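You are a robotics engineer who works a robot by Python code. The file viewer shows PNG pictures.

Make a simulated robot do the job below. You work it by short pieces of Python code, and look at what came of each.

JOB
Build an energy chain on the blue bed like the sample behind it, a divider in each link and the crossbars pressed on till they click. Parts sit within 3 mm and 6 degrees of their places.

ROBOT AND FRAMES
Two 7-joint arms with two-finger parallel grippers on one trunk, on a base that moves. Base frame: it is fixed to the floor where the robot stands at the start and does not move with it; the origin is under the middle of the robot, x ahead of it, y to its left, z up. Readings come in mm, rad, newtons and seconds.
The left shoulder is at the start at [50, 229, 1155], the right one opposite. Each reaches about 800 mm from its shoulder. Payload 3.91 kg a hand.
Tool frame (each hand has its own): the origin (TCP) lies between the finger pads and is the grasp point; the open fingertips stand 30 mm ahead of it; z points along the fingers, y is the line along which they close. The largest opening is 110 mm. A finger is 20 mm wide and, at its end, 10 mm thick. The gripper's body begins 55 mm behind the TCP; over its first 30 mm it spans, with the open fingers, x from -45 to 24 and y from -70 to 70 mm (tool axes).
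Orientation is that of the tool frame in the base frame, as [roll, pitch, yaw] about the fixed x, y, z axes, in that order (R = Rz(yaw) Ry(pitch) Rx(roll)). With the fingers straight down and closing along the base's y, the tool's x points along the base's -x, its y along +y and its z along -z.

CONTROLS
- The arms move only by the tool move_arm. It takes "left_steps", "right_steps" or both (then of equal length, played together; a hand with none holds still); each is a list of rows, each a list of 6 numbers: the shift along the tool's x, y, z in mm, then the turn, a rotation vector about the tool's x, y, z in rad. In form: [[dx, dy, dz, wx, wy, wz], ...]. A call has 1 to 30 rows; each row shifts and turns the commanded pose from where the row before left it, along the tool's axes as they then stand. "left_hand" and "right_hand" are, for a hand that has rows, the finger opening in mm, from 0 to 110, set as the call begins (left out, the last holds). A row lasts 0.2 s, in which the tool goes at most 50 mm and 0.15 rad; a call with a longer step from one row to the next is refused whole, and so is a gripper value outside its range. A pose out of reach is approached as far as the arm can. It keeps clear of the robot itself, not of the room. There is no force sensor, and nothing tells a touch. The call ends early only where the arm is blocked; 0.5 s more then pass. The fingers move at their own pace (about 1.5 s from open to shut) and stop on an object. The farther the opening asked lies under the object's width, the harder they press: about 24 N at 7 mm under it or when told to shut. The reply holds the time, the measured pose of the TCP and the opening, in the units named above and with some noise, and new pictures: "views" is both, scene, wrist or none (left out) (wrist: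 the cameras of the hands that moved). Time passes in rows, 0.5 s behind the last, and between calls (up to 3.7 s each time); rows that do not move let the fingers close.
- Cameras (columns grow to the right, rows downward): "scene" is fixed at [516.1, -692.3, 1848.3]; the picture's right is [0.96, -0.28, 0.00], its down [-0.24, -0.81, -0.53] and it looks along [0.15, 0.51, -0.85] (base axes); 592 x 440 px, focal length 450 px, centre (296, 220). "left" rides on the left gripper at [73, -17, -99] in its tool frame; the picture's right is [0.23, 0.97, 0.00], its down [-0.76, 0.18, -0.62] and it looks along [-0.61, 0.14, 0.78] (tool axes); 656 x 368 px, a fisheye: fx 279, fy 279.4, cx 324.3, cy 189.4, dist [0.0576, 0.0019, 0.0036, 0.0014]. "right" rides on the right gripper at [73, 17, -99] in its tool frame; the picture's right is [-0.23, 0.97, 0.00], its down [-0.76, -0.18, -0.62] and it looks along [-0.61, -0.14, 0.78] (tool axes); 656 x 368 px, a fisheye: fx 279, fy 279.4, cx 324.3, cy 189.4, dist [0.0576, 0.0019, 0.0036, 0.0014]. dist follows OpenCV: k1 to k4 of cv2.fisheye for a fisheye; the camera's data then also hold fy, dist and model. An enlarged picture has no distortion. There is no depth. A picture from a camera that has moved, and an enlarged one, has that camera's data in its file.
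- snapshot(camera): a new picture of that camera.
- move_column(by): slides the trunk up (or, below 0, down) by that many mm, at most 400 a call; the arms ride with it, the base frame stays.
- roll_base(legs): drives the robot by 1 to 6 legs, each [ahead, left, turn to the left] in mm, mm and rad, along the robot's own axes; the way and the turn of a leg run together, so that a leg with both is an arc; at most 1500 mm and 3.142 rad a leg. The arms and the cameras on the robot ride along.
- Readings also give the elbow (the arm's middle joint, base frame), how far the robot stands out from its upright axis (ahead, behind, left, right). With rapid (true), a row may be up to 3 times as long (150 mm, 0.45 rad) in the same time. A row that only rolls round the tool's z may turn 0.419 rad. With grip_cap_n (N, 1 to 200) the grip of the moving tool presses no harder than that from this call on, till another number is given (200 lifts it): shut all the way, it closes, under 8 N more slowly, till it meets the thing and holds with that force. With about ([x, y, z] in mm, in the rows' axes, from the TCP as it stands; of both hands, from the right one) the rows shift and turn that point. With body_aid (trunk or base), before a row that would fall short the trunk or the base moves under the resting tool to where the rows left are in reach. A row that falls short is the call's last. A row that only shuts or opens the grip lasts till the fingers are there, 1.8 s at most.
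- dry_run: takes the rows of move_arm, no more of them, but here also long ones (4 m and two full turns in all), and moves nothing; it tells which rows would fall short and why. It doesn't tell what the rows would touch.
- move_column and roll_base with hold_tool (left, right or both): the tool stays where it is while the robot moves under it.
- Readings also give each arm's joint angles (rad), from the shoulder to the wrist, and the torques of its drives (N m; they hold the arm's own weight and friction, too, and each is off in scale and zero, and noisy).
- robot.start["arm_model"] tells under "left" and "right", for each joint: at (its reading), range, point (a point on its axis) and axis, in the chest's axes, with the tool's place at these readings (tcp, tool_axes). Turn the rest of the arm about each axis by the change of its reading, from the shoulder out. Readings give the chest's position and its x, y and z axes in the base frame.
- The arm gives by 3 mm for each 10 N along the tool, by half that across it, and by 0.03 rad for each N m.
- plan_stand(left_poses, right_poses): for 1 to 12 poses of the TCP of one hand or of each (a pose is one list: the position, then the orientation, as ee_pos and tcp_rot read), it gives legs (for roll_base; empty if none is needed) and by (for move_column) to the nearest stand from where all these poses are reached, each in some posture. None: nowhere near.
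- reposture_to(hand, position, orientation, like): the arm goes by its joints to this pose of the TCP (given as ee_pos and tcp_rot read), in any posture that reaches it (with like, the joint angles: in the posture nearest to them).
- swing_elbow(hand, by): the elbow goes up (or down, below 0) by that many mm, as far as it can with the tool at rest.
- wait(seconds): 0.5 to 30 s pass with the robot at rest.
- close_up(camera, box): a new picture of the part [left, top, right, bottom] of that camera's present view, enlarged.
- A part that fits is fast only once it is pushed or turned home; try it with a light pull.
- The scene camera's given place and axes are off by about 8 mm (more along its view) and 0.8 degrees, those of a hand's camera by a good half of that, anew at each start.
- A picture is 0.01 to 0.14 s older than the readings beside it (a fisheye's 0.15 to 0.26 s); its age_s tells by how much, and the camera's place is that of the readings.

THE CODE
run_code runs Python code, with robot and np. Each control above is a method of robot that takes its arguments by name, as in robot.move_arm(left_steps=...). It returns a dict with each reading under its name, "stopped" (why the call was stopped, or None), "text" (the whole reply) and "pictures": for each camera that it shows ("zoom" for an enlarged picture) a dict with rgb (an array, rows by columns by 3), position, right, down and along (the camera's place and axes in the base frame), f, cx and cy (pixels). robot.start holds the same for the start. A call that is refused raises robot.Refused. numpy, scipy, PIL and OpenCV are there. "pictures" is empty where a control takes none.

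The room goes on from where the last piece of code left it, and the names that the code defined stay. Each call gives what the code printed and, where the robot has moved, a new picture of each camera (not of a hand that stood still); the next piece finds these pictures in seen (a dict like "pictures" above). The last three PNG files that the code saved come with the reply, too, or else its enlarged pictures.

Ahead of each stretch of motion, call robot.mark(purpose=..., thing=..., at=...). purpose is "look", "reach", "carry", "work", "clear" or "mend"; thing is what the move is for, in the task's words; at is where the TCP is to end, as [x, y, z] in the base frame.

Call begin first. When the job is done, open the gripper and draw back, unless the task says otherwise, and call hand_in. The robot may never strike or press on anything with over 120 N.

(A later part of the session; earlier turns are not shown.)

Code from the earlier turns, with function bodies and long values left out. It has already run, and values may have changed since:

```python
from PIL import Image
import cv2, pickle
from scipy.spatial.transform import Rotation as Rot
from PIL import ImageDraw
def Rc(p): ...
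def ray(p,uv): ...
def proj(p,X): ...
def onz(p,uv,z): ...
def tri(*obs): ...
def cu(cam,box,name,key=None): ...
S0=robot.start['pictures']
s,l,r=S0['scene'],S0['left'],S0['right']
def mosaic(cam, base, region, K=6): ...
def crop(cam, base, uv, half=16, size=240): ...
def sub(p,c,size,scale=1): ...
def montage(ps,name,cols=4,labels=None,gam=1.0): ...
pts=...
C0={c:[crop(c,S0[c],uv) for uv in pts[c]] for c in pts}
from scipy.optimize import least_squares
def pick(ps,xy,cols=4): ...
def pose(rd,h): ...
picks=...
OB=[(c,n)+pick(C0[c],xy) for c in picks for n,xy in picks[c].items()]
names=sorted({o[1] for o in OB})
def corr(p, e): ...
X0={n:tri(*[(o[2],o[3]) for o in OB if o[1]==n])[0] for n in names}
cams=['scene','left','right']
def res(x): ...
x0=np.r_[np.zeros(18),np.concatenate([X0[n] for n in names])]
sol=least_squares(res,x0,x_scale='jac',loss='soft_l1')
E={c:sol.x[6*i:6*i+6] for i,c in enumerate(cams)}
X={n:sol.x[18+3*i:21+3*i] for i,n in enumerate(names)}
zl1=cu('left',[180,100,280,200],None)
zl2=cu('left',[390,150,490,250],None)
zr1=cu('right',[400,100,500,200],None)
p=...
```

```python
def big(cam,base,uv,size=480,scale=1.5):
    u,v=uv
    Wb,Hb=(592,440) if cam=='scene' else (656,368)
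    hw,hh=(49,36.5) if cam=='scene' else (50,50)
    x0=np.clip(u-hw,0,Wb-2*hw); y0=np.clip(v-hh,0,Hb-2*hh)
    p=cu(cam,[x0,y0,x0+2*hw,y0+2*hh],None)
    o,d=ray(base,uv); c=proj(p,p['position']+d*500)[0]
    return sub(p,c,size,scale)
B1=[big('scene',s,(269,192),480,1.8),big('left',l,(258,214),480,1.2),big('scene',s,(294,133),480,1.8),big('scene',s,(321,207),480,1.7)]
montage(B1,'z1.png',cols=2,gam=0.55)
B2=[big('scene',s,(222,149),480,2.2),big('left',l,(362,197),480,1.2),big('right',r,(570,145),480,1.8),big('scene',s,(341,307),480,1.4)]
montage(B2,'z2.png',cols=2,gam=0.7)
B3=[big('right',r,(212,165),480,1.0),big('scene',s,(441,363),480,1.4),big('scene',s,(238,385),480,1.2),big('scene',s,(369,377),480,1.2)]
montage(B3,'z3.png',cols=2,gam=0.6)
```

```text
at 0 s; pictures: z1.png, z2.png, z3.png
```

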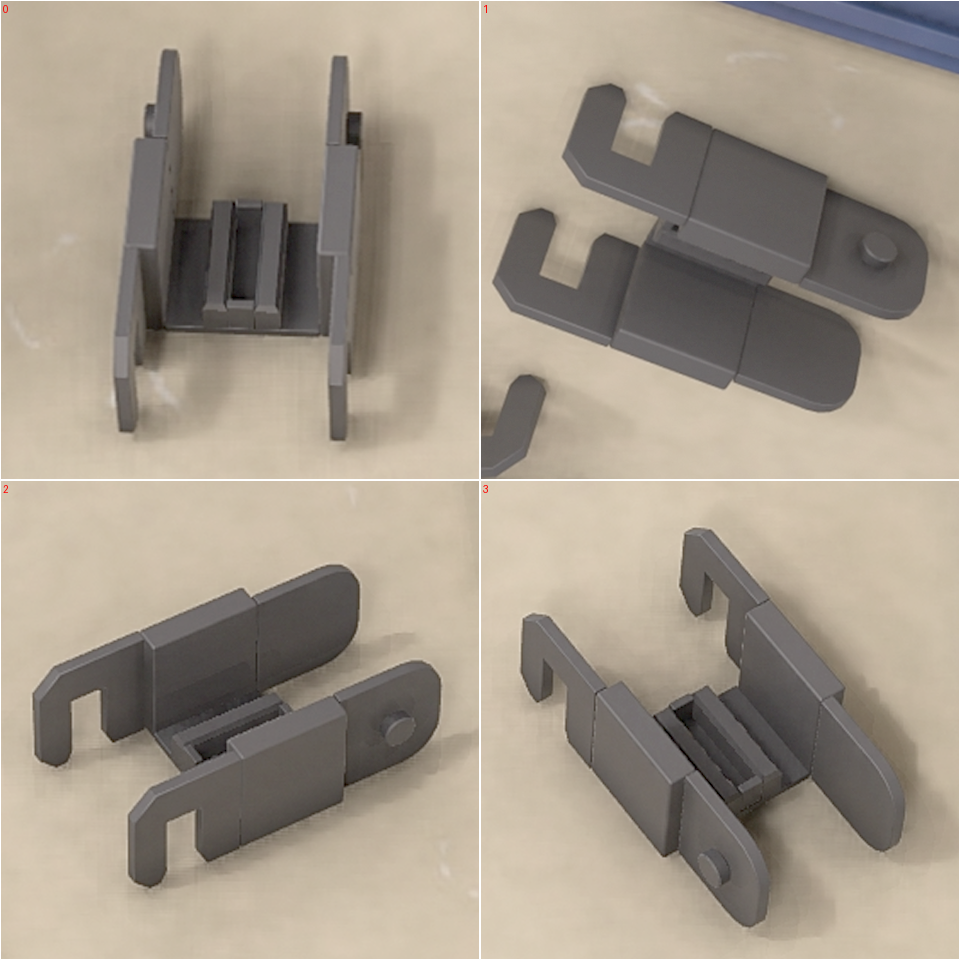

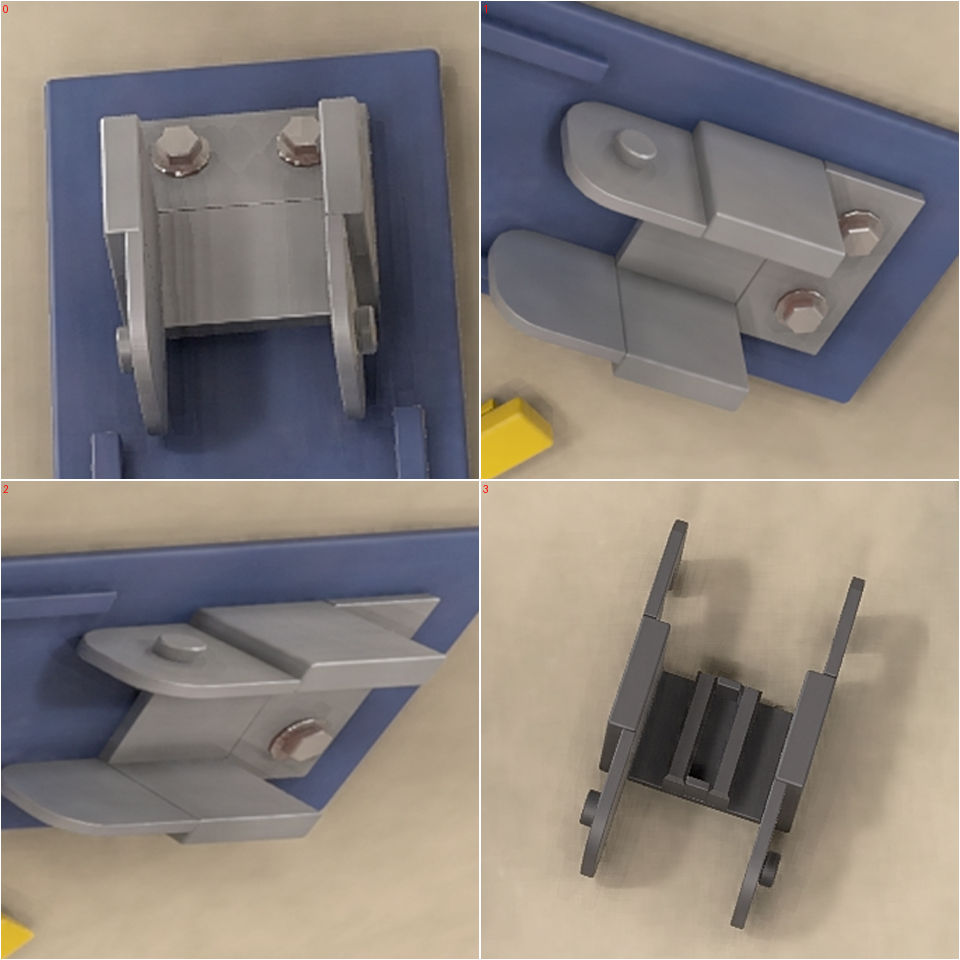

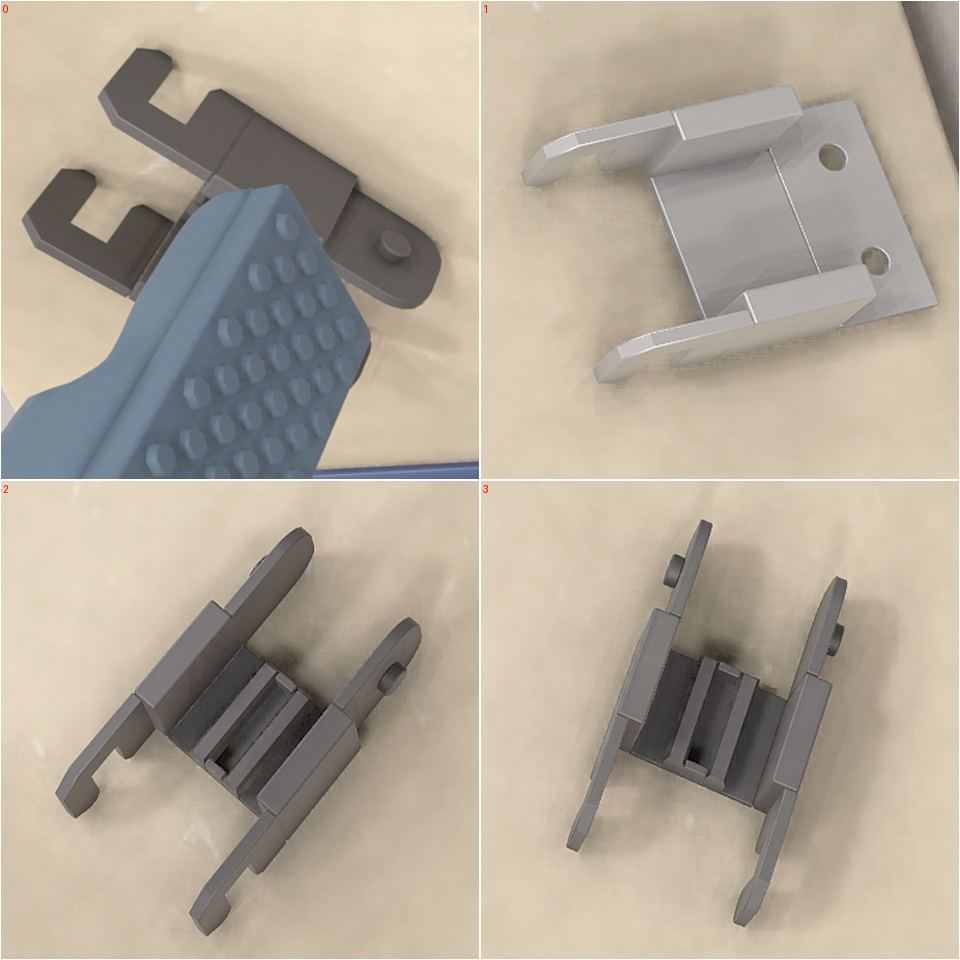

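```python
class BA:
    def __init__(S): S.v={};S.pri={};S.obs=[];S.extra=[]
    def add(S,n,val,sig=None,mean=None):
        S.v[n]=np.atleast_1d(np.array(val,float))
        if sig is not None: S.pri[n]=(np.array(S.v[n] if mean is None else mean,float).copy(),np.array(sig,float))
    def cam(S,p,V=None):
        V=V or S.v
        q=corr(p,V['E'+p['cam']])
        if p.get('view') and 'V'+p['view'] in V:
            e=V['V'+p['view']]; t=VIEW[p['view']][0]; D=Rot.from_rotvec(e[:3]).as_matrix()
            q['position']=t+e[3:]+D@(q['position']-t)
            for k in('right','down','along'): q[k]=D@q[k]
        return q
    def ob(S,p,uv,fn,sig=1.5,tag=''): S.obs.append((p,np.array(uv,float),fn,sig,tag))
    def res(S,V,raw=False):
        out=[];cache={}
        for p,uv,fn,sig,tag in S.obs:
            if id(p) not in cache: cache[id(p)]=S.cam(p,V)
            out.append((proj(cache[id(p)],fn(V))[0]-uv)/(1 if raw else sig))
        if raw: return np.array(out)
        for n,(m,sg) in S.pri.items(): out.append((V[n]-m)/sg)
        for f in S.extra: out.append(np.atleast_1d(f(V)))
        return np.concatenate(out)
    def solve(S,free=None):
        keys=free or list(S.v); sz=[len(S.v[k]) for k in keys]; ix=np.cumsum([0]+sz)
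        def un(x):
            V=dict(S.v); V.update({k:x[ix[i]:ix[i+1]] for i,k in enumerate(keys)}); return V
        sol=least_squares(lambda x:S.res(un(x)),np.concatenate([S.v[k] for k in keys]),x_scale='jac',loss='soft_l1',max_nfev=30)
        S.v=un(sol.x); cov=np.linalg.pinv(sol.jac.T@sol.jac); sd=np.sqrt(np.diag(cov))
        S.sd={k:sd[ix[i]:ix[i+1]] for i,k in enumerate(keys)}
        return sol.cost
VIEW={}
ba=BA()
for c in cams:
    k=1 if c=='scene' else 0.6
    ba.add('E'+c,E[c],np.r_[[0.009*k]*3,np.array([5,5,8])*k],mean=np.zeros(6))
for h in('left','right'):
    VIEW[h+'0']=pose(robot.start,h); ba.add('V'+h+'0',np.zeros(6),[0.001]*3+[0.4]*3)
    for p in C0[h]: p['view']=h+'0'
for p in B1+B2+B3:
    if p['cam']!='scene': p['view']=p['cam']+'0'
for n in names: ba.add(n,X[n])
for c,n,p,uv in OB: ba.ob(p,uv,lambda V,n=n:V[n],1.5,n)
ba.add('zt',848.7); ba.add('zb',852.7)
ba.extra.append(lambda V:np.array([V[n][2]-V['zb'][0] for n in('bedA','bedB','bedC','bedD')])/0.4)
ba.extra.append(lambda V:(V['tabA'][2]-V['zt'][0])/1.0)
def f_(V):
    z=np.array([V[n][2] for n in ['c4a','c4b','c4c','c4d','c5a','c5b','c5c','c5d']]); return (z-z.mean())/0.5
ba.extra.append(f_)
# finger tips (no view noise: same reading)
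ba.add('fing',[9.6,55,30],[0.5,1.0,1.0],mean=[10,55,30])
def fob(h,p,uv,sx,sy,rd=robot.start):
    t,R=pose(rd,h); q=dict(p); q.pop('view',None); op=rd[h+'_opening']
    ba.ob(q,uv,lambda V:t+R@(np.array([sx*V['fing'][0],sy*(V['fing'][1]-55+op/2),V['fing'][2]])),3,'fing')
fob('left',zl1,(286,190),1,-1);fob('left',zl1,(287,383),-1,-1);fob('left',zl2,(184,117),1,1);fob('left',zl2,(105,262),-1,1)
fob('right',zr1,(133,143),1,1);fob('right',zr1,(135,320),-1,1);fob('right',B3[0],(286,184),1,-1);fob('right',B3[0],(371,338),-1,-1)
# link model: a, Wo, Wi, H, p, hp, Wp, sw, hs
ba.add('LM',[17,29,20,35,35,17,29,6,23])
def lw(V,n,q):
    x,y,th=V[n]; z=V['zb'][0] if n=='FB' else V['zt'][0]
    c,s_=np.cos(th),np.sin(th)
    return np.array([x+c*q[0]-s_*q[1],y+s_*q[0]+c*q[1],z+q[2]])
def lpt(code):
    def f(V):
        a,Wo,Wi,H,p_,hp,Wp,sw,hs=V['LM']
        k,su,sv=code[:-2],(1 if code[-2]=='+' else -1),(1 if code[-1]=='+' else -1)
        return {'to':(su*a,sv*Wo,H),'ti':(su*a,sv*Wi,H),'bo':(su*a,sv*Wo,0),'pin':(p_,sv*Wp,hp),'sl':(-p_+su*sw,sv*Wo,hs)}[k]
    return f
def lob(ps,n,d,cols=2,sig=2):
    for code,xy in d.items():
        p,uv=pick(ps,xy,cols); f=lpt(code)
        ba.ob(p,uv,lambda V,f=f,n=n:lw(V,n,f(V)),sig,n+code)
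sc=corr(s,E['scene'])
for n,uv,th in(('LA',(269,192),1.3),('LB',(294,133),0.3),('LC',(321,207),-1.2),('LD',(341,307),-2.2),('LE',(238,385),0.6),('LF',(369,377),0.9),('EB',(441,363),-0.05),('FB',(222,147),-1.73)):
    ba.add(n,np.r_[onz(sc,uv,865)[:2],th])
lob(B1,'LA',{'to++':(136,139),'ti++':(166,139),'to-+':(125,247),'ti-+':(156,247),'ti+-':(327,145),'to+-':(359,146),'ti--':(320,253),'to--':(352,254)})
lob(B1,'LA',{'bo-+':(715,128),'bo++':(828,177),'to-+':(688,218),'to++':(808,268),'pin++':(878,250),'sl-+':(612,148),'sl++':(654,166),'to--':(612,347),'to+-':(725,389)})
lob(B1,'LB',{'to--':(243,759),'to+-':(346,718),'bo--':(241,846),'bo+-':(343,800),'ti--':(229,738),'ti+-':(333,696),'ti-+':(154,652),'ti++':(256,609),'to-+':(142,631),'to++':(244,588),'pin+-':(401,730),'sl--':(167,822),'sl+-':(196,810)})
lob(B1,'LC',{'to--':(596,693),'to+-':(671,785),'bo--':(593,770),'bo+-':(666,856),'ti--':(618,679),'ti+-':(694,771),'ti-+':(746,612),'ti++':(821,704),'to-+':(767,599),'to++':(844,690),'pin+-':(709,868)})
lob(B2,'FB',{'to--':(101,118),'ti--':(138,115),'to+-':(105,234),'ti+-':(141,231),'ti-+':(319,101),'to-+':(356,98),'ti++':(327,215),'to++':(364,212)})
lob(B2,'FB',{'bo+-':(702,121),'bo--':(825,162),'to+-':(714,211),'to--':(845,256),'ti--':(831,278),'ti+-':(702,235),'pin+-':(636,147),'to++':(611,374),'to-+':(736,411),'ti++':(624,352),'ti-+':(749,389)})
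lob(B2,'FB',{'to+-':(312,665),'to--':(447,657),'bo+-':(202,609),'pin+-':(181,643),'to++':(184,843),'to-+':(308,835)})
lob(B2,'LD',{'to--':(644,617),'ti--':(669,623),'to+-':(610,722),'ti+-':(635,729),'ti-+':(809,671),'to-+':(834,678),'ti++':(778,778),'to++':(803,786)})
lob(B3,'LE',{'bo-+':(254,113),'bo++':(358,176),'to-+':(214,168),'pin++':(394,243),'sl-+':(148,103),'sl++':(186,126)})
lob(B3,'LE',{'to-+':(135,692),'ti-+':(155,709),'to++':(212,600),'ti++':(233,616),'ti--':(257,799),'to--':(278,816),'ti+-':(335,706),'to+-':(357,723)})
lob(B3,'LF',{'to++':(654,609),'ti++':(677,617),'to-+':(617,712),'ti-+':(640,721),'ti+-':(807,673),'to+-':(832,683),'ti--':(773,782),'to--':(797,791)})
lob(B3,'EB',{'to-+':(674,111),'ti-+':(686,141),'to++':(792,85),'ti++':(803,114),'ti--':(746,292),'to--':(757,322),'ti+-':(864,264),'to+-':(876,295)})
import time;t0=time.time()
print(ba.solve(),time.time()-t0)
def show(keys):
    for k in keys:
        v=ba.v[k].copy(); sd=ba.sd.get(k,0*v).copy()
        if k[0] in 'EV' and len(v)==6: v[:3]=np.degrees(v[:3]); sd[:3]=np.degrees(sd[:3])
        if k in('LA','LB','LC','LD','LE','LF','EB','FB'): v[2]=np.degrees(v[2]); sd[2]=np.degrees(sd[2])
        print(k,v,sd)
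show(['Escene','Eleft','Eright','Vleft0','Vright0','zt','zb','fing','LM','LA','LB','LC','LD','LE','LF','EB','FB','bedA','bedB','bedC','bedD','railN','railF','d1a','d1b','rackN','rackF','c4a','c4b','c4c','c4d','c5a','c5b','c5c','c5d'])
rr=ba.res(ba.v,True)
print([(o[4],o[0]['cam'],np.round(e,1).tolist()) for o,e in zip(ba.obs,rr) if np.linalg.norm(e)>3.5])
```

```text
69.51605033224092 19.494973182678223
Escene [  0.45   0.73  -0.14  -0.11 -11.25   4.68] [0.16 0.17 0.14 3.49 3.85 3.98]
Eleft [-0.2  -0.02  0.49  2.29 -5.34 -1.46] [0.18 0.14 0.11 0.43 0.79 2.09]
Eright [-0.45 -0.04  0.32  2.75  0.33  0.57] [0.21 0.13 0.1  0.39 0.85 2.07]
Vleft0 [-0.   -0.01  0.   -0.05  0.03 -0.03] [0.06 0.06 0.06 0.39 0.4  0.39]
Vright0 [-0.   -0.01 -0.01  0.04 -0.06  0.02] [0.06 0.06 0.06 0.39 0.4  0.39]
zt [850.82] [3.4]
zb [856.36] [3.38]
fing [ 9.59 55.   29.91] [0.19 0.76 0.97]
LM [16.57 27.43 19.93 34.43 34.7  17.46 26.31  5.36 22.28] [0.11 0.17 0.15 0.41 0.29 0.58 0.44 0.28 0.55]
LA [667.6   23.81  71.26] [2.78 0.85 0.33]
LB [793.17 212.29  14.12] [3.51 1.89 0.41]
LC [784.14 -64.55 -73.19] [3.31 0.99 0.49]
LD [ 740.8  -340.81 -125.9 ] [3.06 1.69 0.47]
LE [ 479.16 -443.35   35.3 ] [1.97 2.04 0.42]
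LF [ 745.82 -502.78   49.84] [3.13 2.44 0.48]
EB [ 917.71 -519.81   -4.14] [4.04 2.66 0.45]
FB [577.07 209.76 -99.56] [2.51 1.57 0.29]
bedA [543.73 278.82 856.27] [2.49 2.09 3.41]
bedB [630.37 264.33 856.17] [3.01 2.07 3.41]
bedC [ 441.6  -326.79  856.31] [1.85 1.43 3.4 ]
bedD [ 528.9  -342.04  856.16] [2.26 1.57 3.41]
railN [ 454.78 -319.95  860.97] [1.9  1.44 3.44]
railF [ 519.32 -330.47  861.28] [2.16 1.49 3.44]
d1a [ 641.36 -246.85  885.7 ] [2.64 1.17 3.33]
d1b [ 636.9  -274.05  884.91] [2.64 1.3  3.35]
rackN [ 624.23 -232.69  852.99] [2.6  1.12 3.48]
rackF [ 663.2  -239.22  852.93] [2.8  1.2  3.53]
c4a [655.84 190.08 861.04] [2.94 1.61 3.45]
c4b [699.37 156.31 861.1 ] [3.13 1.48 3.46]
c4c [688.92 144.19 860.12] [3.19 1.46 3.53]
c4d [646.51 177.84 860.66] [2.86 1.54 3.44]
c5a [648.81 -69.03 861.05] [2.79 0.83 3.47]
c5b [657.58 -81.17 861.08] [2.84 0.84 3.47]
c5c [ 610.88 -113.33  860.67] [2.61 0.84 3.46]
c5d [ 603.18 -100.55  860.79] [2.54 0.78 3.45]
[('c4c', 'scene', [-2.2, 4.4]), ('c4d', 'scene', [-0.2, 4.4]), ('c4c', 'right', [4.1, 1.1]), ('fing', 'left', [1.7, -4.4]), ('LBto+-', 'scene', [0.9, -3.7]), ('LBti--', 'scene', [-1.1, 3.9]), ('LBti++', 'scene', [1.9, -4.1]), ('LBsl+-', 'scene', [5.2, -1.6]), ('FBto-+', 'right', [-4.4, 1.0]), ('LEto-+', 'right', [0.4, 5.6])]
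at 0 s; pictures: none, as the robot has not moved
```

```python
a=cu('scene',[0,150,220,440],'z1.png')
b=cu('left',[20,0,260,130],'z2.png')
Image.fromarray(np.vstack([cv2.resize(l['rgb'],None,fx=1.6,fy=1.6,interpolation=cv2.INTER_CUBIC),cv2.resize(r['rgb'],None,fx=1.6,fy=1.6,interpolation=cv2.INTER_CUBIC)])).save('z3.png')
sc=ba.cam(dict(s,cam='scene'))
for n,uv,z in(('cb6',(422,237),861),('cb top',(321,113),861),('cb mid',(319,170),861),('cb7',(309,247),861),('tab rear left',(376,77),851),('tab rear right',(487,411),851),('tab front',(191,430),851),('tab right',(300,438),851),('board fl',(337,120),853),('board fr',(384,321),853)):
    print(n,onz(sc,uv,z))
```

```text
cb6 [1006.99 -217.99  861.  ]
cb top [898.18 275.02 861.  ]
cb mid [821.99  63.4  861.  ]
cb7 [ 720.33 -164.84  861.  ]
tab rear left [1130.62  393.42  851.  ]
tab rear right [ 960.98 -636.25  851.  ]
tab front [ 364.95 -496.78  851.  ]
tab right [ 572.41 -573.84  851.  ]
board fl [939.08 240.64 853.  ]
board fr [ 829.36 -395.3   853.  ]
at 0 s; pictures: z1.png, z2.png, z3.png
```

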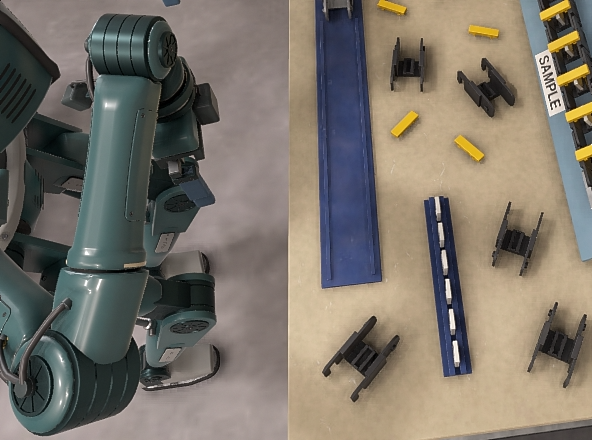

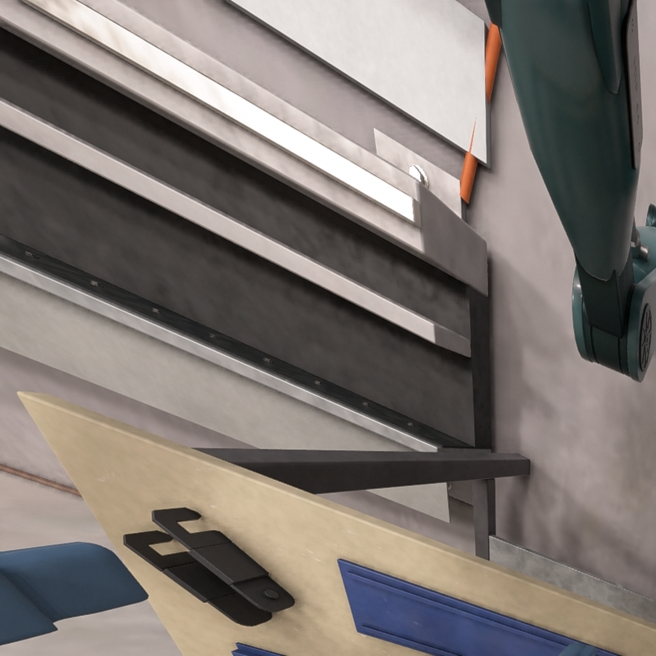

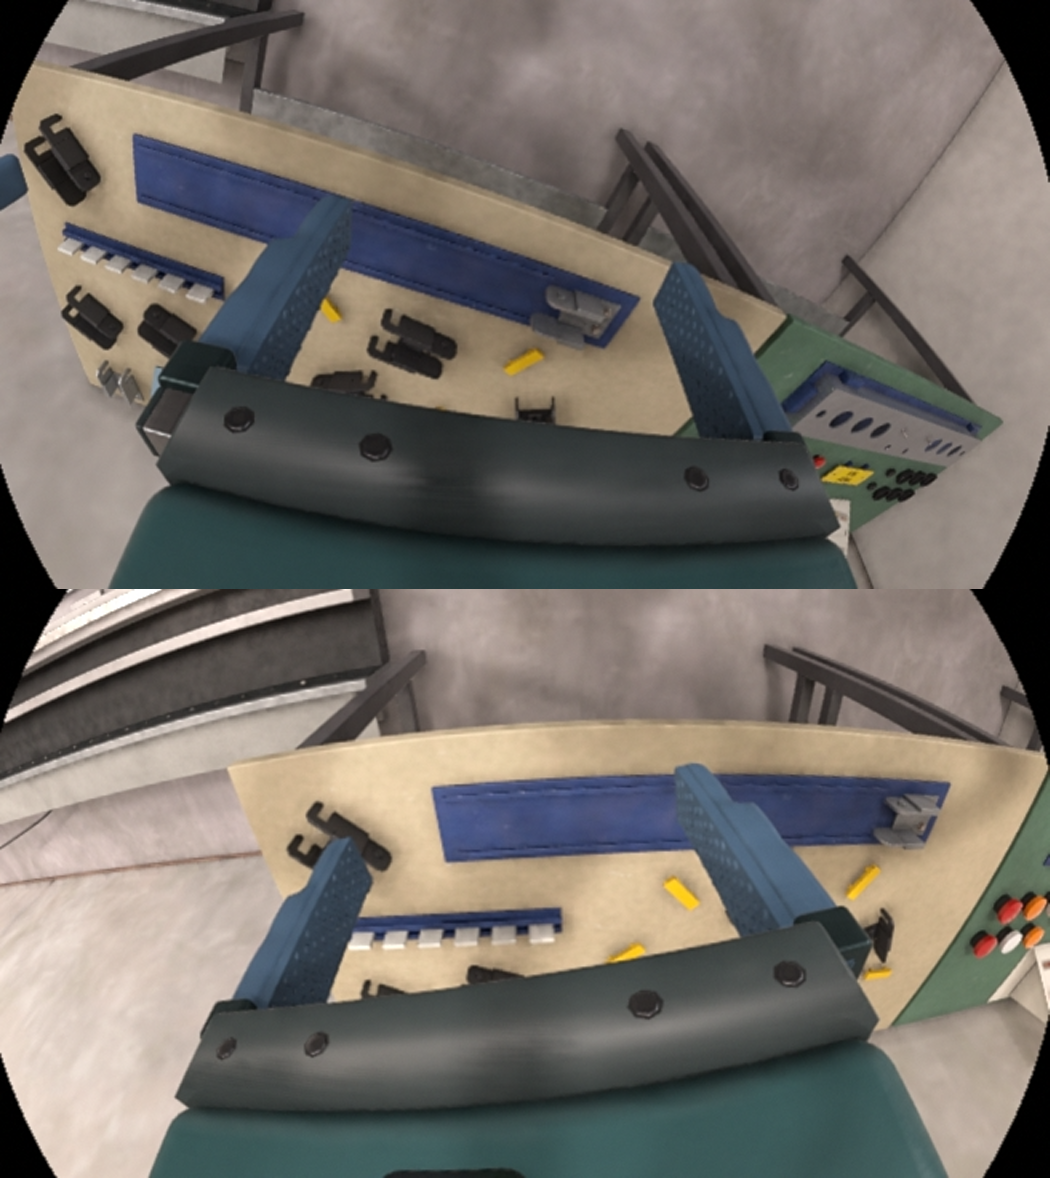

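```python
def Rdown(yaw):
    # fingers down; yaw = direction (deg) of the tool's x (the camera's side)
    a=np.radians(yaw); x=np.array([np.cos(a),np.sin(a),0]); z=np.array([0,0,-1.]); return np.c_[x,np.cross(z,x),z]
def P6(t,R): return [float(v) for v in np.r_[t,Rot.from_matrix(R).as_euler('xyz')]]
def ps(**k):
    try:
        r_=robot.plan_stand(**k); print(r_['text'])
    except Exception as e: print('ref',e)
ps(right_poses=[P6([1007,-218,886],Rdown(170))])
ps(right_poses=[P6([918,-520,900],Rdown(176))])
ps(right_poses=[P6([918,-520,900],Rdown(176)),P6([1007,-218,886],Rdown(170)),P6([496,-273,900],Rdown(80)),P6([479,-443,900],Rdown(215))],left_poses=[P6([898,275,886],Rdown(170)),P6([565,140,900],Rdown(80))])
ps(right_poses=[P6([1060,-218,886],Rdown(170))])
ps(right_poses=[P6([1120,-218,886],Rdown(170))])
rc=ba.cam(dict(r,cam='right',view='right0')); lc=ba.cam(dict(l,cam='left',view='left0'))
for uv in((0,185),(100,174),(160,167)): print('cable',onz(rc,uv,0))
print('leg feet',onz(rc,(262,40),0),onz(rc,(480,38),0),onz(lc,(188,11),0),onz(lc,(390,82),0))
for uv,z in(((45,195),1150),((45,195),1100),((25,220),950),((135,290),0),((145,325),0),((145,390),0),((125,290),450)): print(uv,z,onz(sc,uv,z))
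```

```text
legs: [[225.0, -75.0, 0.0], [0.0, 0.0, 1.047]]
by: -100.0
legs: [[225.0, -150.0, 0.0], [0.0, 0.0, 1.047]]
by: -200.0
legs: None
by: None
legs: None
by: None
legs: None
by: None
cable [  535.72 -3252.75     0.  ]
cable [  788.93 -1850.1      0.  ]
cable [  870.18 -1341.59     0.  ]
leg feet [ 400.51 -502.85    0.  ] [569.9  455.22   0.  ] [ 411.77 -500.35    0.  ] [562.33 452.48   0.  ]
(45, 195) 1150 [ 213.71  -67.2  1150.  ]
(45, 195) 1100 [ 191.89  -23.4  1100.  ]
(25, 220) 950 [ 81.52  45.58 950.  ]
(135, 290) 0 [ 90.79 292.51   0.  ]
(145, 325) 0 [114.85 118.84   0.  ]
(145, 390) 0 [  84.93 -146.51    0.  ]
(125, 290) 450 [163.07  65.18 450.  ]
at 0 s; pictures: scene
```

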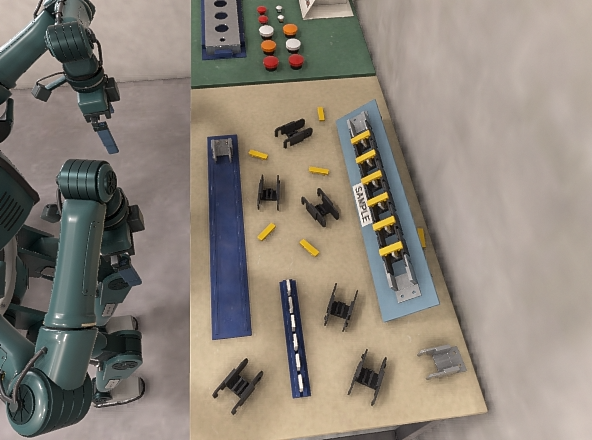

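```python
for i in range(3):
    q=robot.snapshot(camera='left'); p=q['pictures']['left']; print([k for k in q if k!='pictures'],p['position'],p['along'].round(4).tolist(),p['age_s'])
print(q['text'])
AM=robot.start['arm_model']
def fk(h,q):
    m=AM[h]; R=np.eye(3); t=np.zeros(3); pts=[];ax=[]
    for i in range(7):
        a=np.array(m['axis'][i]); a=a/np.linalg.norm(a); p=np.array(m['point'][i])
        pts.append(R@p+t); ax.append(R@a)
        Ri=Rot.from_rotvec(a*(q[i]-m['at'][i])).as_matrix()
        t=t+R@(p-Ri@p); R=R@Ri
    return R@np.array(m['tcp'])+t,R@np.array(m['tool_axes']).T,np.array(pts),np.array(ax)
def ik(h,t,R,q0,it=60):
    lo,hi=np.array(AM[h]['range']).T; q=np.array(q0,float)
    for _ in range(it):
        tt,RR,pts,ax=fk(h,q)
        e=np.r_[t-tt,200*Rot.from_matrix(R@RR.T).as_rotvec()]
        if np.linalg.norm(e)<0.05: break
        J=np.r_[np.cross(ax,tt-pts).T,200*ax.T]
        w=np.ones(7)
        for _2 in range(3):
            dq=w*(J.T@np.linalg.solve((J*w)@J.T+25*np.eye(6),e))
            bad=((q+dq>hi-0.03)&(dq>0))|((q+dq<lo+0.03)&(dq<0))
            if not (bad&(w>1e-3)).any(): break
            w[bad]=1e-4
        dq*=min(1,0.2/np.abs(dq).max()); q=np.clip(q+dq,lo,hi)
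    return q,np.linalg.norm(e)
TH=np.radians(-9.5); nT=np.array([np.cos(TH),np.sin(TH),0]); tT=np.array([-np.sin(TH),np.cos(TH),0])
def tab(n,t,z): return nT*(n+441)+tT*t+np.array([0,0,z])
def totab(X): return np.array([nT[:2]@X[:2]-441,tT[:2]@X[:2]])
def sim(h,stand,way,q=None,verbose=True):
    # stand: n,t,heading(deg, table),chest z ; way: list of (name,n,t,z,psi table deg) ; yaw interpolated as given
    c=tab(stand[0],stand[1],stand[3]); Rb=Rot.from_euler('z',TH+np.radians(stand[2])).as_matrix()
    q=np.array(AM[h]['at']) if q is None else q
    t0,R0,_,_=fk(h,q); w0=c+Rb@t0; cur=np.r_[totab(w0),w0[2],(np.degrees(np.arctan2((Rb@R0)[1,0],(Rb@R0)[0,0])-TH))%360]
    for nm,*w in way:
        w=np.array(w,float); worst=0
        for f in np.linspace(0,1,11)[1:]:
            x=cur+(w-cur)*f
            q,e=ik(h,Rb.T@(tab(*x[:3])-c),Rb.T@Rdown(x[3]+np.degrees(TH)),q); worst=max(worst,e)
        cur=w; el=c+Rb@fk(h,q)[2][3]
        if verbose: print(f'{nm:6s} err {e:5.1f} worst {worst:5.1f}',q,'elbow',totab(el).round(),el[2].round())
    return q
for n in('LA','LB','LC','LD','LE','LF','EB','FB'): print(n,totab(ba.v[n]),np.degrees(ba.v[n][2]-TH))
st=(-215,0,0,1120)
sim('left',st,[('LC',343,63,893,116),('p1',94,230,898,90),('LB',307,338,893,204),('p2',94,160,898,90),('LA',214,132,893,261),('p3',94,90,898,90),('cbtop',401,417,886,180),('p1',94,230,920,180)])
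sim('right',st,[('LD',345,-216,893,64),('p4',94,20,898,90),('LF',377,-375,893,-121),('p5',94,-50,898,90),('LE',104,-360,893,-135),('p6',94,-120,898,90),('div',232,-153,900,90),('p1',94,230,910,90)])
```

```text
['stopped', 'text', 'taken'] [ 268.9   64.2 1262.8] [0.6073, 0.1428, -0.7815] 0.199
['stopped', 'text', 'taken'] [ 268.9   64.2 1262.8] [0.6073, 0.1428, -0.7815] 0.199
['stopped', 'text', 'taken'] [ 268.9   64.2 1262.8] [0.6073, 0.1428, -0.7815] 0.199
taken
LA [213.52 133.67] 80.76249722277349
LB [306.26 340.29] 23.623536819195316
LC [343.04  65.76] -63.691582557225246
LD [ 345.89 -213.87] -116.39562335813392
LE [ 104.76 -358.18] 44.802909752368244
LF [ 377.58 -372.79] 59.340207660059754
EB [ 549.92 -361.21] 5.361198447763755
FB [ 93.54 302.12] -90.05746265413325
LC     err   0.0 worst   0.0 [ 1.48  0.24 -1.53  1.14  1.48 -1.55 -0.22] elbow [139. 284.] 1092.0
p1     err   0.0 worst   0.0 [ 1.43  1.16 -1.56  2.39  1.45 -1.53 -0.34] elbow [-25. 506.] 1101.0
LB     err   0.0 worst   0.0 [ 1.45  0.93 -1.5   1.44  1.5  -1.53  0.92] elbow [ 35. 465.] 1096.0
p2     err   0.0 worst   0.0 [ 1.45  0.89 -1.57  2.36  1.45 -1.56 -0.1 ] elbow [ 45. 457.] 1094.0
LA     err   0.0 worst   0.0 [ 1.38  0.66 -1.46  1.88  1.43 -1.61  2.61] elbow [ 87. 404.] 1073.0
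p3     err   0.0 worst   0.0 [ 1.46  0.61 -1.58  2.26  1.45 -1.57  0.08] elbow [ 99. 391.] 1090.0
cbtop  err   0.0 worst   0.0 [ 1.48  0.59 -1.51  0.55  1.53 -1.51 -0.04] elbow [103. 385.] 1096.0
p1     err   0.0 worst   0.0 [ 1.47  1.17 -1.51  2.4   1.53 -1.58  1.23] elbow [-25. 506.] 1108.0
LD     err   0.0 worst   0.0 [ 1.44  0.61 -1.48  1.29 -1.68  1.56 -0.44] elbow [  99. -389.] 1088.0
p4     err   0.0 worst   0.0 [ 1.41  0.22 -1.54  2.01 -1.71  1.64  0.21] elbow [ 138. -277.] 1071.0
LF     err   0.0 worst   0.0 [ 1.39  0.71 -1.32  0.94 -1.76  1.59  2.32] elbow [  79. -417.] 1080.0
p5     err   0.0 worst   0.0 [ 1.39  0.46 -1.51  2.18 -1.72  1.64  0.14] elbow [ 117. -349.] 1069.0
LE     err   0.0 worst   0.0 [-0.37  2.33 -0.16  2.24 -1.24  0.7   2.96] elbow [ -70. -457.] 1309.0
p6     err   0.0 worst   0.0 [-1.12  2.56  0.98  2.31 -1.5   1.09  0.02] elbow [  81. -387.] 1226.0
div    err   1.5 worst   1.5 [-1.15  2.57  0.93  1.83 -1.3   1.11 -0.49] elbow [  85. -384.] 1218.0
p1     err 263.7 worst 263.7 [-1.15  2.57  1.24  2.23 -1.51  0.68  0.2 ] elbow [  85. -382.] 1224.0
at 0 s; pictures: none, as the robot has not moved
```

```python
q_=sim('right',(-225,-80,0,1156),[('LD',345,-216,893,64),('p4',94,20,898,90),('LF',377,-375,893,239),('p5',94,-50,898,90),('LE',104,-360,893,225),('p6',94,-120,898,90)])
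LAST=dict(robot.start); LOG=[]
def upd(rd):
    LAST.update({k:v for k,v in rd.items() if k!='pictures'}); LOG.append({k:v for k,v in rd.items() if k!='pictures'})
    if rd.get('stopped'): print('STOPPED',rd['stopped'])
    return rd
def leg_to(n,t,head):
    x,y,h=LAST['robot x, y, heading']; g=tab(n,t,0); th=TH+np.radians(head)-h
    d=np.array([[np.cos(h),np.sin(h)],[-np.sin(h),np.cos(h)]])@(g[:2]-[x,y])
    V=np.eye(2) if abs(th)<1e-6 else np.array([[np.sin(th),-(1-np.cos(th))],[1-np.cos(th),np.sin(th)]])/th
    return [float(v) for v in np.r_[np.linalg.solve(V,d),th]]
lg=leg_to(-225,-80,0); print(lg)
robot.mark(purpose='reach',thing='chain links',at=[793,212,893])
rd=upd(robot.roll_base(legs=[lg])); print(rd['text'])
```

```text
LD     err   0.0 worst   0.0 [ 1.4   0.39 -1.51  1.15 -1.72  1.5  -0.35] elbow [ 115. -408.] 1106.0
p4     err   0.0 worst   0.0 [ 1.35 -0.03 -1.6   1.71 -1.79  1.58  0.17] elbow [ 127. -279.] 1088.0
LF     err  96.1 worst  96.1 [ 1.67  0.7  -2.01  1.47 -1.78  1.12 -3.  ] elbow [  73. -496.] 1172.0
p5     err   0.0 worst  46.8 [ 1.87  0.05 -2.06  1.93 -1.43  1.03  0.19] elbow [ 124. -308.] 1240.0
LE     err   0.0 worst   0.0 [ 2.15  1.11 -2.52  2.27 -1.66  1.09 -2.87] elbow [ -43. -582.] 1222.0
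p6     err   0.0 worst   0.0 [ 1.87  0.29 -2.09  2.11 -1.53  1.06  0.16] elbow [ 117. -381.] 1235.0
[210.44815097719692, -96.68635858764061, -0.16480627893946131]
time: 1.6
left_ee_pos: [553.4, -92.6, 1165.2]
left_tcp_rot: [3.139, -0.004, 2.972]
left_opening: 109.9
left_joint angles: [1.918, 0.508, -1.283, 1.913, 2.032, -1.88, 1.522]
left_joint torques: [10.53, -0.11, 5.83, -1.72, 0.0, -0.01, 0.06]
left_elbow: [568.1, 190.1, 1256.4]
right_ee_pos: [511.4, -394.6, 1145.9]
right_tcp_rot: [3.139, -0.003, 2.974]
right_opening: 110.0
right_joint angles: [1.766, 0.941, -1.157, 2.046, -1.176, 2.009, -1.923]
right_joint torques: [8.51, -1.5, 5.15, -0.95, -0.07, -0.06, 0.09]
right_elbow: [360.9, -619.5, 1198.8]
trunk travel left (down, up): [-375.0, 128.0]
robot x, y, heading: [199.5, -115.7, -0.165]
stands out: [399.0, 295.0, 426.0, 537.0]
chest position: [201.8, -115.1, 1155.4]
chest axes: [[0.9857, -0.1685, -0.0018], [0.1685, 0.9857, 0.0006], [0.0017, -0.0009, 1.0]]
at 2 s; pictures: scene, right, left
```

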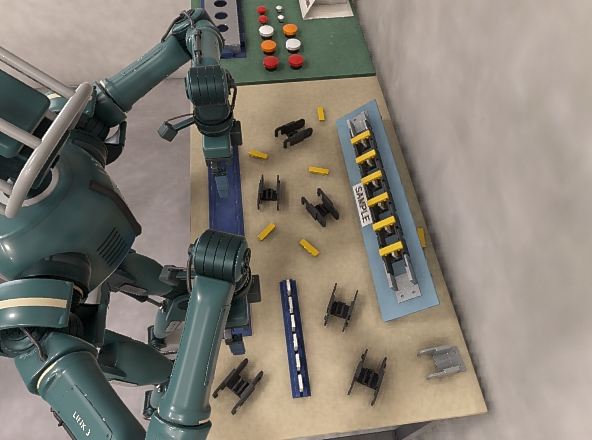

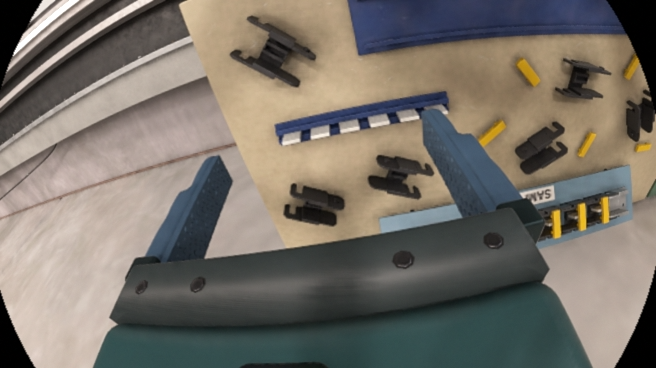

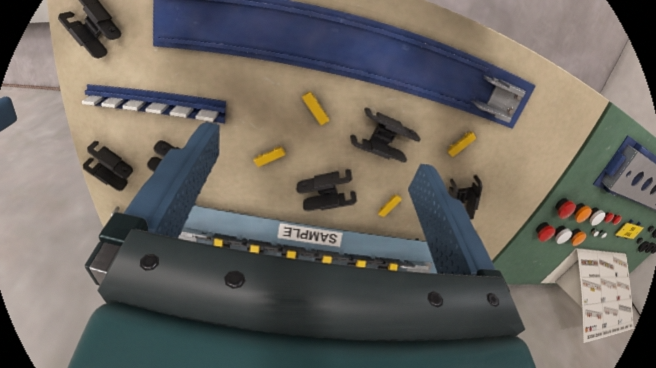

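```python
print(rd['pictures'].keys(), seen.keys())
for h in('left','right'):
    p=seen[h]; t,R=pose(LAST,h); print(h,R.T@(p['position']-t),(R.T@Rc(p)).round(4).tolist())
    p=S0[h]; t,R=pose(robot.start,h); print(h,R.T@(p['position']-t),(R.T@Rc(p)).round(4).tolist())
l1,r1=seen['left'],seen['right']
B4=[big('left',l1,(385,134),480,1.0),big('left',l1,(327,190),480,1.0),big('right',r1,(273,52),480,0.75),big('right',r1,(400,176),480,1.0)]
montage(B4,'z1.png',cols=2,gam=0.55)
z=cu('right',[530,170,640,250],'z2.png')
z=cu('left',[200,200,330,280],'z3.png')
```

```text
dict_keys(['scene']) dict_keys(['scene', 'right', 'left'])
left [ 73.42 -18.24 -97.95] [[0.2277, -0.7609, -0.6078], [0.9737, 0.1791, 0.1405], [0.0019, -0.6238, 0.7816]]
left [ 72.99 -17.79 -97.84] [[0.2289, -0.7603, -0.608], [0.9734, 0.179, 0.1427], [0.0004, -0.6245, 0.781]]
right [  73.64   15.94 -100.14] [[-0.2281, -0.7608, -0.6076], [0.9736, -0.1776, -0.1432], [0.0011, -0.6242, 0.7812]]
right [ 73.99  16.99 -97.29] [[-0.2265, -0.7606, -0.6083], [0.974, -0.1762, -0.1422], [0.0009, -0.6248, 0.7808]]
at 2 s; pictures: z1.png, z2.png, z3.png
```

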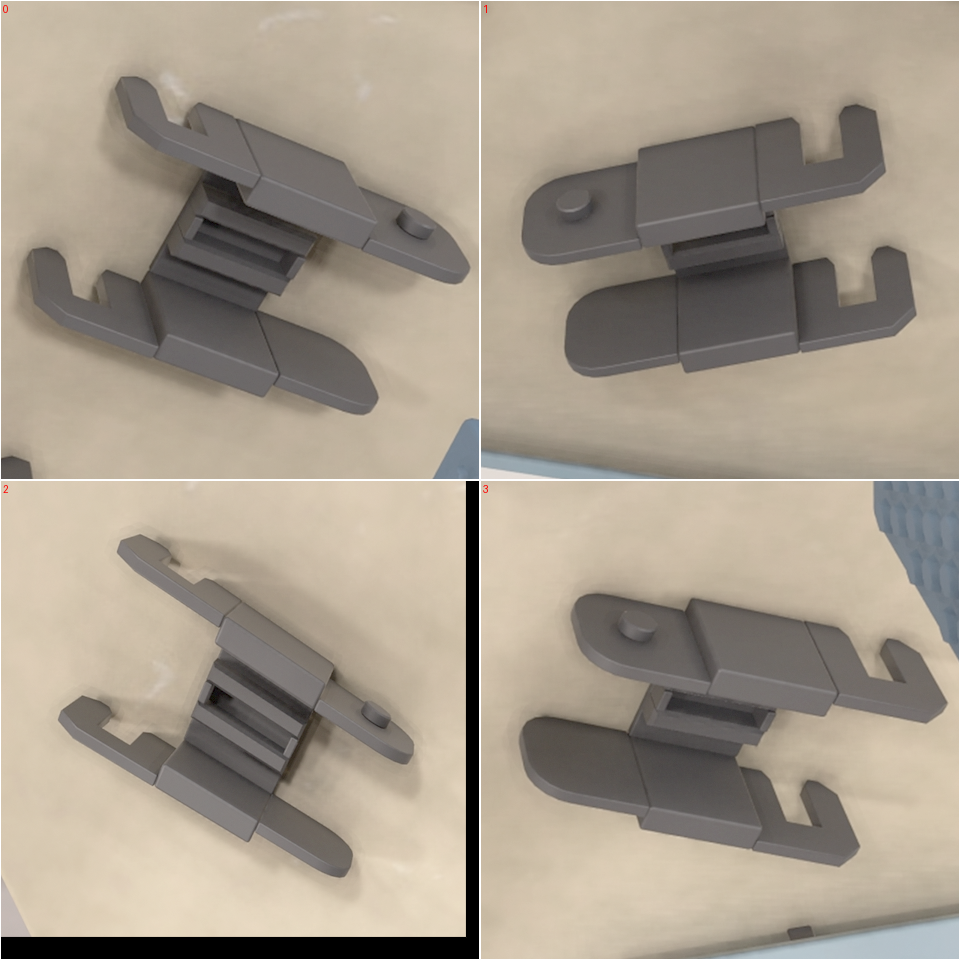

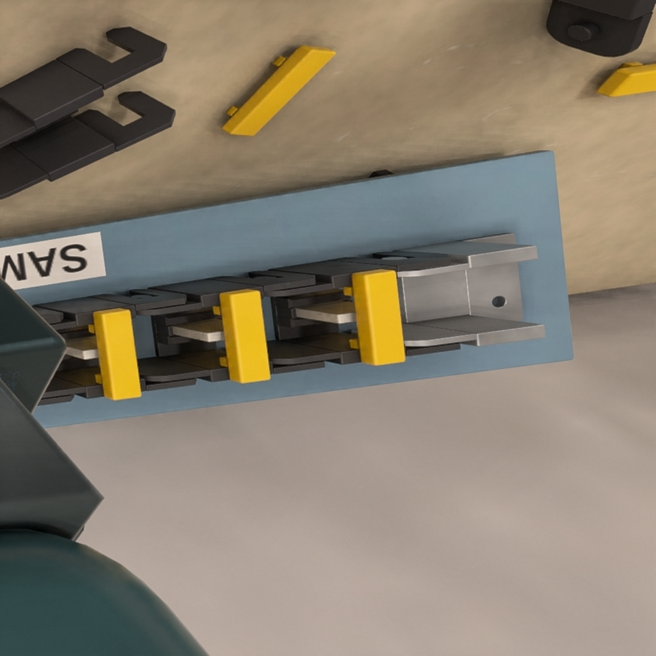

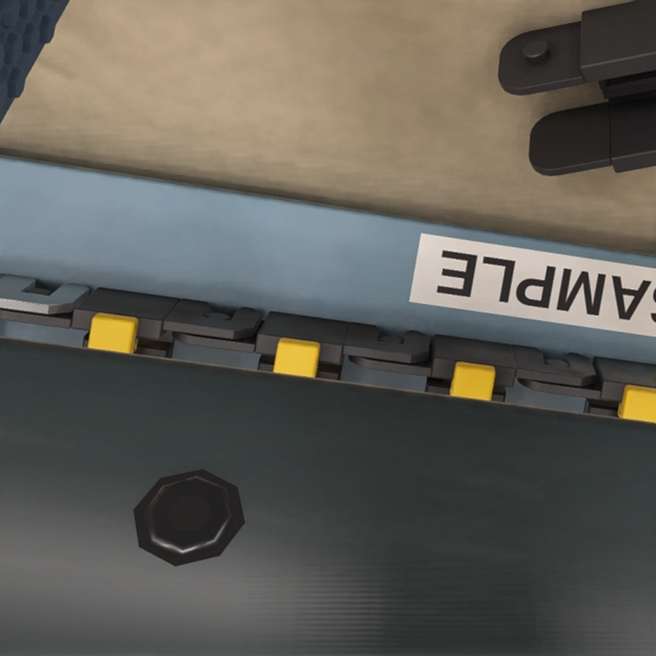

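```python
def lframe(n,V=None):
    V=V or ba.v
    o=lw(V,n,(0,0,0)); return o,Rot.from_euler('z',V[n][2]).as_matrix()
def onplane(ps_,xy,n,ax,val,cols=2):
    p,uv=pick(ps_,xy,cols); o,d=ray(ba.cam(p),uv); t,R=lframe(n); o=R.T@(o-t); d=R.T@d
    return o+d*(val-o[ax])/d[ax]
for h in('left','right'):
    VIEW[h+'1']=pose(LAST,h); ba.add('V'+h+'1',np.zeros(6),[0.001]*3+[0.4]*3)
for p in B4: p['view']=p['cam']+'1'
lob(B4,'LA',{'bo-+':(238,119),'bo++':(345,161),'to-+':(261,177),'to++':(376,222),'ti-+':(247,203),'ti++':(362,249),'to--':(154,357),'to+-':(265,397),'pin++':(416,221)})
lob(B4,'LC',{'bo+-':(639,149),'bo--':(754,127),'to+-':(637,222),'to--':(760,203),'ti+-':(641,247),'ti--':(763,226),'to++':(684,373),'to-+':(800,353),'pin+-':(574,203),'sl+-':(805,165),'sl--':(844,158)})
lob(B4,'LE',{'to-+':(233,614),'to++':(333,675),'ti-+':(216,640),'ti++':(316,702),'ti--':(173,758),'ti+-':(272,816),'to--':(156,784),'to+-':(249,841)})
lob(B4,'LD',{'bo+-':(693,598),'bo--':(805,622),'to+-':(717,671),'to--':(835,691),'ti+-':(708,695),'ti--':(825,716),'to++':(641,829),'to-+':(753,850),'pin+-':(637,623)})
print(ba.solve())
show(['Escene','Eleft','Eright','Vleft0','Vright0','Vleft1','Vright1','zt','zb','fing','LM','LA','LB','LC','LD','LE','LF','EB','FB'])
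Wo=ba.v['LM'][1]
print('outer plate')
for xy in[(756,125),(792,118),(800,125),(805,165),(844,158),(840,115),(853,105),(874,112),(885,166),(873,181),(760,199)]: print(onplane(B4,xy,'LC',1,-Wo))
print('inner plate')
for xy in[(637,164),(560,176),(535,186),(525,201),(522,233),(529,250),(550,256),(637,238),(557,203),(591,203)]: print(onplane(B4,xy,'LC',1,-23.5))
print('socket')
for xy in[(213,201),(229,201),(263,203),(280,203),(204,306),(221,306),(255,308),(273,308),(238,205),(261,207),(229,300),(253,301)]: print(onplane(B1,xy,'LA',2,10))
for xy in[(217,659),(305,716),(296,732),(208,676),(198,699),(190,717),(279,773),(289,755)]: print(onplane(B4,xy,'LE',2,10))
print('tops')
for xy in[(134,543),(122,558),(220,620),(226,611),(68,711),(59,724),(155,784),(162,772),(324,695),(316,708),(266,815),(258,829)]: print(onplane(B4,xy,'LE',2,33.5))
```

```text
133.66304073528312
Escene [  0.29   0.74   0.16  14.46  -7.78 -17.31] [0.16 0.19 0.14 4.38 3.66 2.75]
Eleft [-0.14  0.23  0.66  1.55 -5.53  1.55] [0.17 0.14 0.12 0.44 0.8  2.91]
Eright [-0.14 -0.25  0.15  3.27  0.65  3.67] [0.24 0.15 0.13 0.44 0.9  2.87]
Vleft0 [-0.02 -0.11 -0.05  0.2   0.03  0.16] [0.06 0.12 0.08 0.45 0.4  0.43]
Vright0 [ 0.   -0.19 -0.39  0.28 -2.49  0.31] [0.06 0.23 0.19 0.48 1.05 0.5 ]
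Vleft1 [ 0.06  0.06  0.05 -0.24  1.58 -0.21] [0.09 0.09 0.08 0.47 0.97 0.46]
Vright1 [-0.01  0.19  0.18 -0.28 -0.03 -0.29] [0.06 0.24 0.22 0.51 0.4  0.52]
zt [835.88] [3.52]
zb [841.13] [3.48]
fing [ 9.39 53.91 29.92] [0.23 1.09 0.98]
LM [17.06 28.28 20.45 35.59 35.83 17.97 26.96  5.48 23.05] [0.09 0.13 0.13 0.33 0.21 0.51 0.36 0.24 0.49]
LA [681.52  23.9   70.99] [2.38 0.94 0.28]
LB [811.59 216.65  13.79] [2.91 1.53 0.41]
LC [801.29 -67.93 -73.83] [2.69 1.01 0.34]
LD [ 755.59 -351.9  -125.84] [2.55 1.14 0.36]
LE [ 485.31 -455.63   35.26] [1.88 1.15 0.39]
LF [ 759.97 -518.52   49.57] [2.66 1.57 0.49]
EB [ 936.77 -536.95   -4.38] [3.21 1.87 0.45]
FB [589.3  216.02 -99.85] [2.37 1.35 0.29]
outer plate
[-17.49 -28.28  -0.55]
[-28.02 -28.28  -0.5 ]
[-30.12 -28.28   3.69]
[-30.44 -28.28  23.02]
[-41.35 -28.28  23.26]
[-41.75 -28.28   2.65]
[-45.79 -28.28  -0.99]
[-51.38 -28.28   4.43]
[-52.1  -28.28  30.42]
[-48.31 -28.28  36.02]
[-17.32 -28.28  34.43]
inner plate
[ 18.96 -23.5    0.34]
[ 42.28 -23.5   -1.2 ]
[ 49.74 -23.5    1.35]
[ 52.35 -23.5    7.77]
[ 52.23 -23.5   22.76]
[ 49.61 -23.5   31.19]
[ 43.26 -23.5   35.69]
[ 18.39 -23.5   35.04]
[ 42.51 -23.5   11.75]
[ 32.27 -23.5   14.9 ]
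socket
[16.8   9.83 10.  ]
[16.98  5.69 10.  ]
[16.72 -3.14 10.  ]
[16.92 -7.53 10.  ]
[-16.43   9.73  10.  ]
[-16.25   5.4   10.  ]
[-16.49  -3.31  10.  ]
[-16.29  -7.89  10.  ]
[15.8   3.28 10.  ]
[15.42 -2.7  10.  ]
[-14.29   3.49  10.  ]
[-14.33  -2.65  10.  ]
[-17.58   9.75  10.  ]
[15.4  10.05 10.  ]
[15.02  3.9  10.  ]
[-18.12   3.51  10.  ]
[-18.22  -4.71  10.  ]
[-18.36 -11.32  10.  ]
[ 15.83 -11.2   10.  ]
[16.23 -4.01 10.  ]
tops
[-48.79  29.54  33.5 ]
[-50.49  24.13  33.5 ]
[-18.91  25.08  33.5 ]
[-18.31  28.24  33.5 ]
[-50.56 -24.31  33.5 ]
[-51.79 -29.56  33.5 ]
[-18.11 -30.14  33.5 ]
[-17.53 -25.36  33.5 ]
[18.1  23.84 33.5 ]
[17.63 19.15 33.5 ]
[ 18.18 -19.26  33.5 ]
[ 17.82 -24.9   33.5 ]
at 2 s; pictures: none, as the robot has not moved
```

```python
for p in [l1,r1]+B4: print(p['position'],np.round(p['along'],4).tolist(),np.round(p['right'],4).tolist(),p['f'])
for k in ['Vleft0','Vright0','Vleft1','Vright1']: ba.pri[k]=(np.zeros(6),np.array([0.002]*3+[1.0]*3))
print(ba.solve())
show(['Escene','Eleft','Eright','Vleft0','Vright0','Vleft1','Vright1','zt','zb','fing','LM'])
rr=ba.res(ba.v,True)
print([(o[4],o[0].get('view','s'),np.round(e,1).tolist()) for o,e in zip(ba.obs,rr) if np.linalg.norm(e)>3])
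```

```text
[ 478.3  -98.5 1263.4] [0.62, 0.0384, -0.7837] [-0.0601, 0.9982, 0.0015] 279.0
[ 441.7 -366.9 1246.3] [0.5732, -0.2402, -0.7834] [0.3873, 0.9219, 0.0007] 279.0
[ 478.3  -98.5 1263.4] [0.62, 0.0384, -0.7837] [-0.0601, 0.9982, 0.0015] 1662.9
[ 478.3  -98.5 1263.4] [0.62, 0.0384, -0.7837] [-0.0601, 0.9982, 0.0015] 1797.2
[ 441.7 -366.9 1246.3] [0.5732, -0.2402, -0.7834] [0.3873, 0.9219, 0.0007] 1027.275
[ 441.7 -366.9 1246.3] [0.5732, -0.2402, -0.7834] [0.3873, 0.9219, 0.0007] 1672.3
111.89857640046048
Escene [  0.45   0.82   0.04   8.89  -6.13 -12.45] [0.16 0.2  0.16 4.45 3.56 3.47]
Eleft [-0.14  0.08  0.59  1.96 -5.32 -0.63] [0.19 0.17 0.14 0.51 0.81 2.19]
Eright [-0.13 -0.09  0.19  2.88  0.92  1.49] [0.24 0.17 0.13 0.5  0.89 2.16]
Vleft0 [-0.04 -0.15 -0.11  0.59 -0.01  0.33] [0.11 0.17 0.14 1.03 0.96 0.89]
Vright0 [-0.01 -0.25 -0.31  0.75 -4.15  0.45] [0.11 0.25 0.22 1.01 1.31 0.87]
Vleft1 [ 0.08  0.07  0.09 -0.69  2.31 -0.43] [0.14 0.13 0.14 1.06 1.43 0.94]
Vright1 [-0.02  0.18  0.34 -1.07  0.04 -0.57] [0.11 0.23 0.25 1.35 0.97 1.03]
zt [841.89] [3.14]
zb [847.29] [3.09]
fing [ 9.53 54.74 30.04] [0.2  0.8  0.97]
LM [16.91 28.03 20.27 35.2  35.5  17.69 26.66  5.43 22.77] [0.1  0.15 0.13 0.34 0.23 0.51 0.36 0.24 0.48]
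[('c4c', 's', [-2.1, 4.3]), ('c4d', 's', [-0.1, 4.3]), ('c4c', 'right0', [4.5, 1.4]), ('fing', 's', [1.4, -3.7]), ('LBto+-', 's', [0.9, -3.7]), ('LBti--', 's', [-1.2, 3.7]), ('LBti-+', 's', [0.3, -3.1]), ('LBti++', 's', [2.0, -4.0]), ('LBsl+-', 's', [4.8, -1.4]), ('LCbo+-', 's', [-3.3, 1.0]), ('LCti--', 's', [2.8, 1.9]), ('LCto-+', 's', [3.6, 1.6]), ('FBto+-', 'left0', [3.7, 1.4]), ('FBti++', 'left0', [3.0, 0.9]), ('FBto-+', 'right0', [-4.1, 1.2]), ('LDti+-', 's', [1.0, 3.0]), ('LEto-+', 'right0', [0.4, 5.6]), ('LEto+-', 's', [-2.6, -2.6]), ('LCto+-', 'left1', [-0.3, 3.2]), ('LEto-+', 'right1', [-3.5, -0.6]), ('LEto++', 'right1', [-5.1, 5.6]), ('LEti-+', 'right1', [2.9, -1.4]), ('LEti--', 'right1', [-5.2, 2.3]), ('LEti+-', 'right1', [-11.0, 1.8]), ('LEto--', 'right1', [2.7, -2.2]), ('LEto+-', 'right1', [2.1, -3.0]), ('LDto+-', 'right1', [2.0, -2.3])]
at 2 s; pictures: none, as the robot has not moved
```

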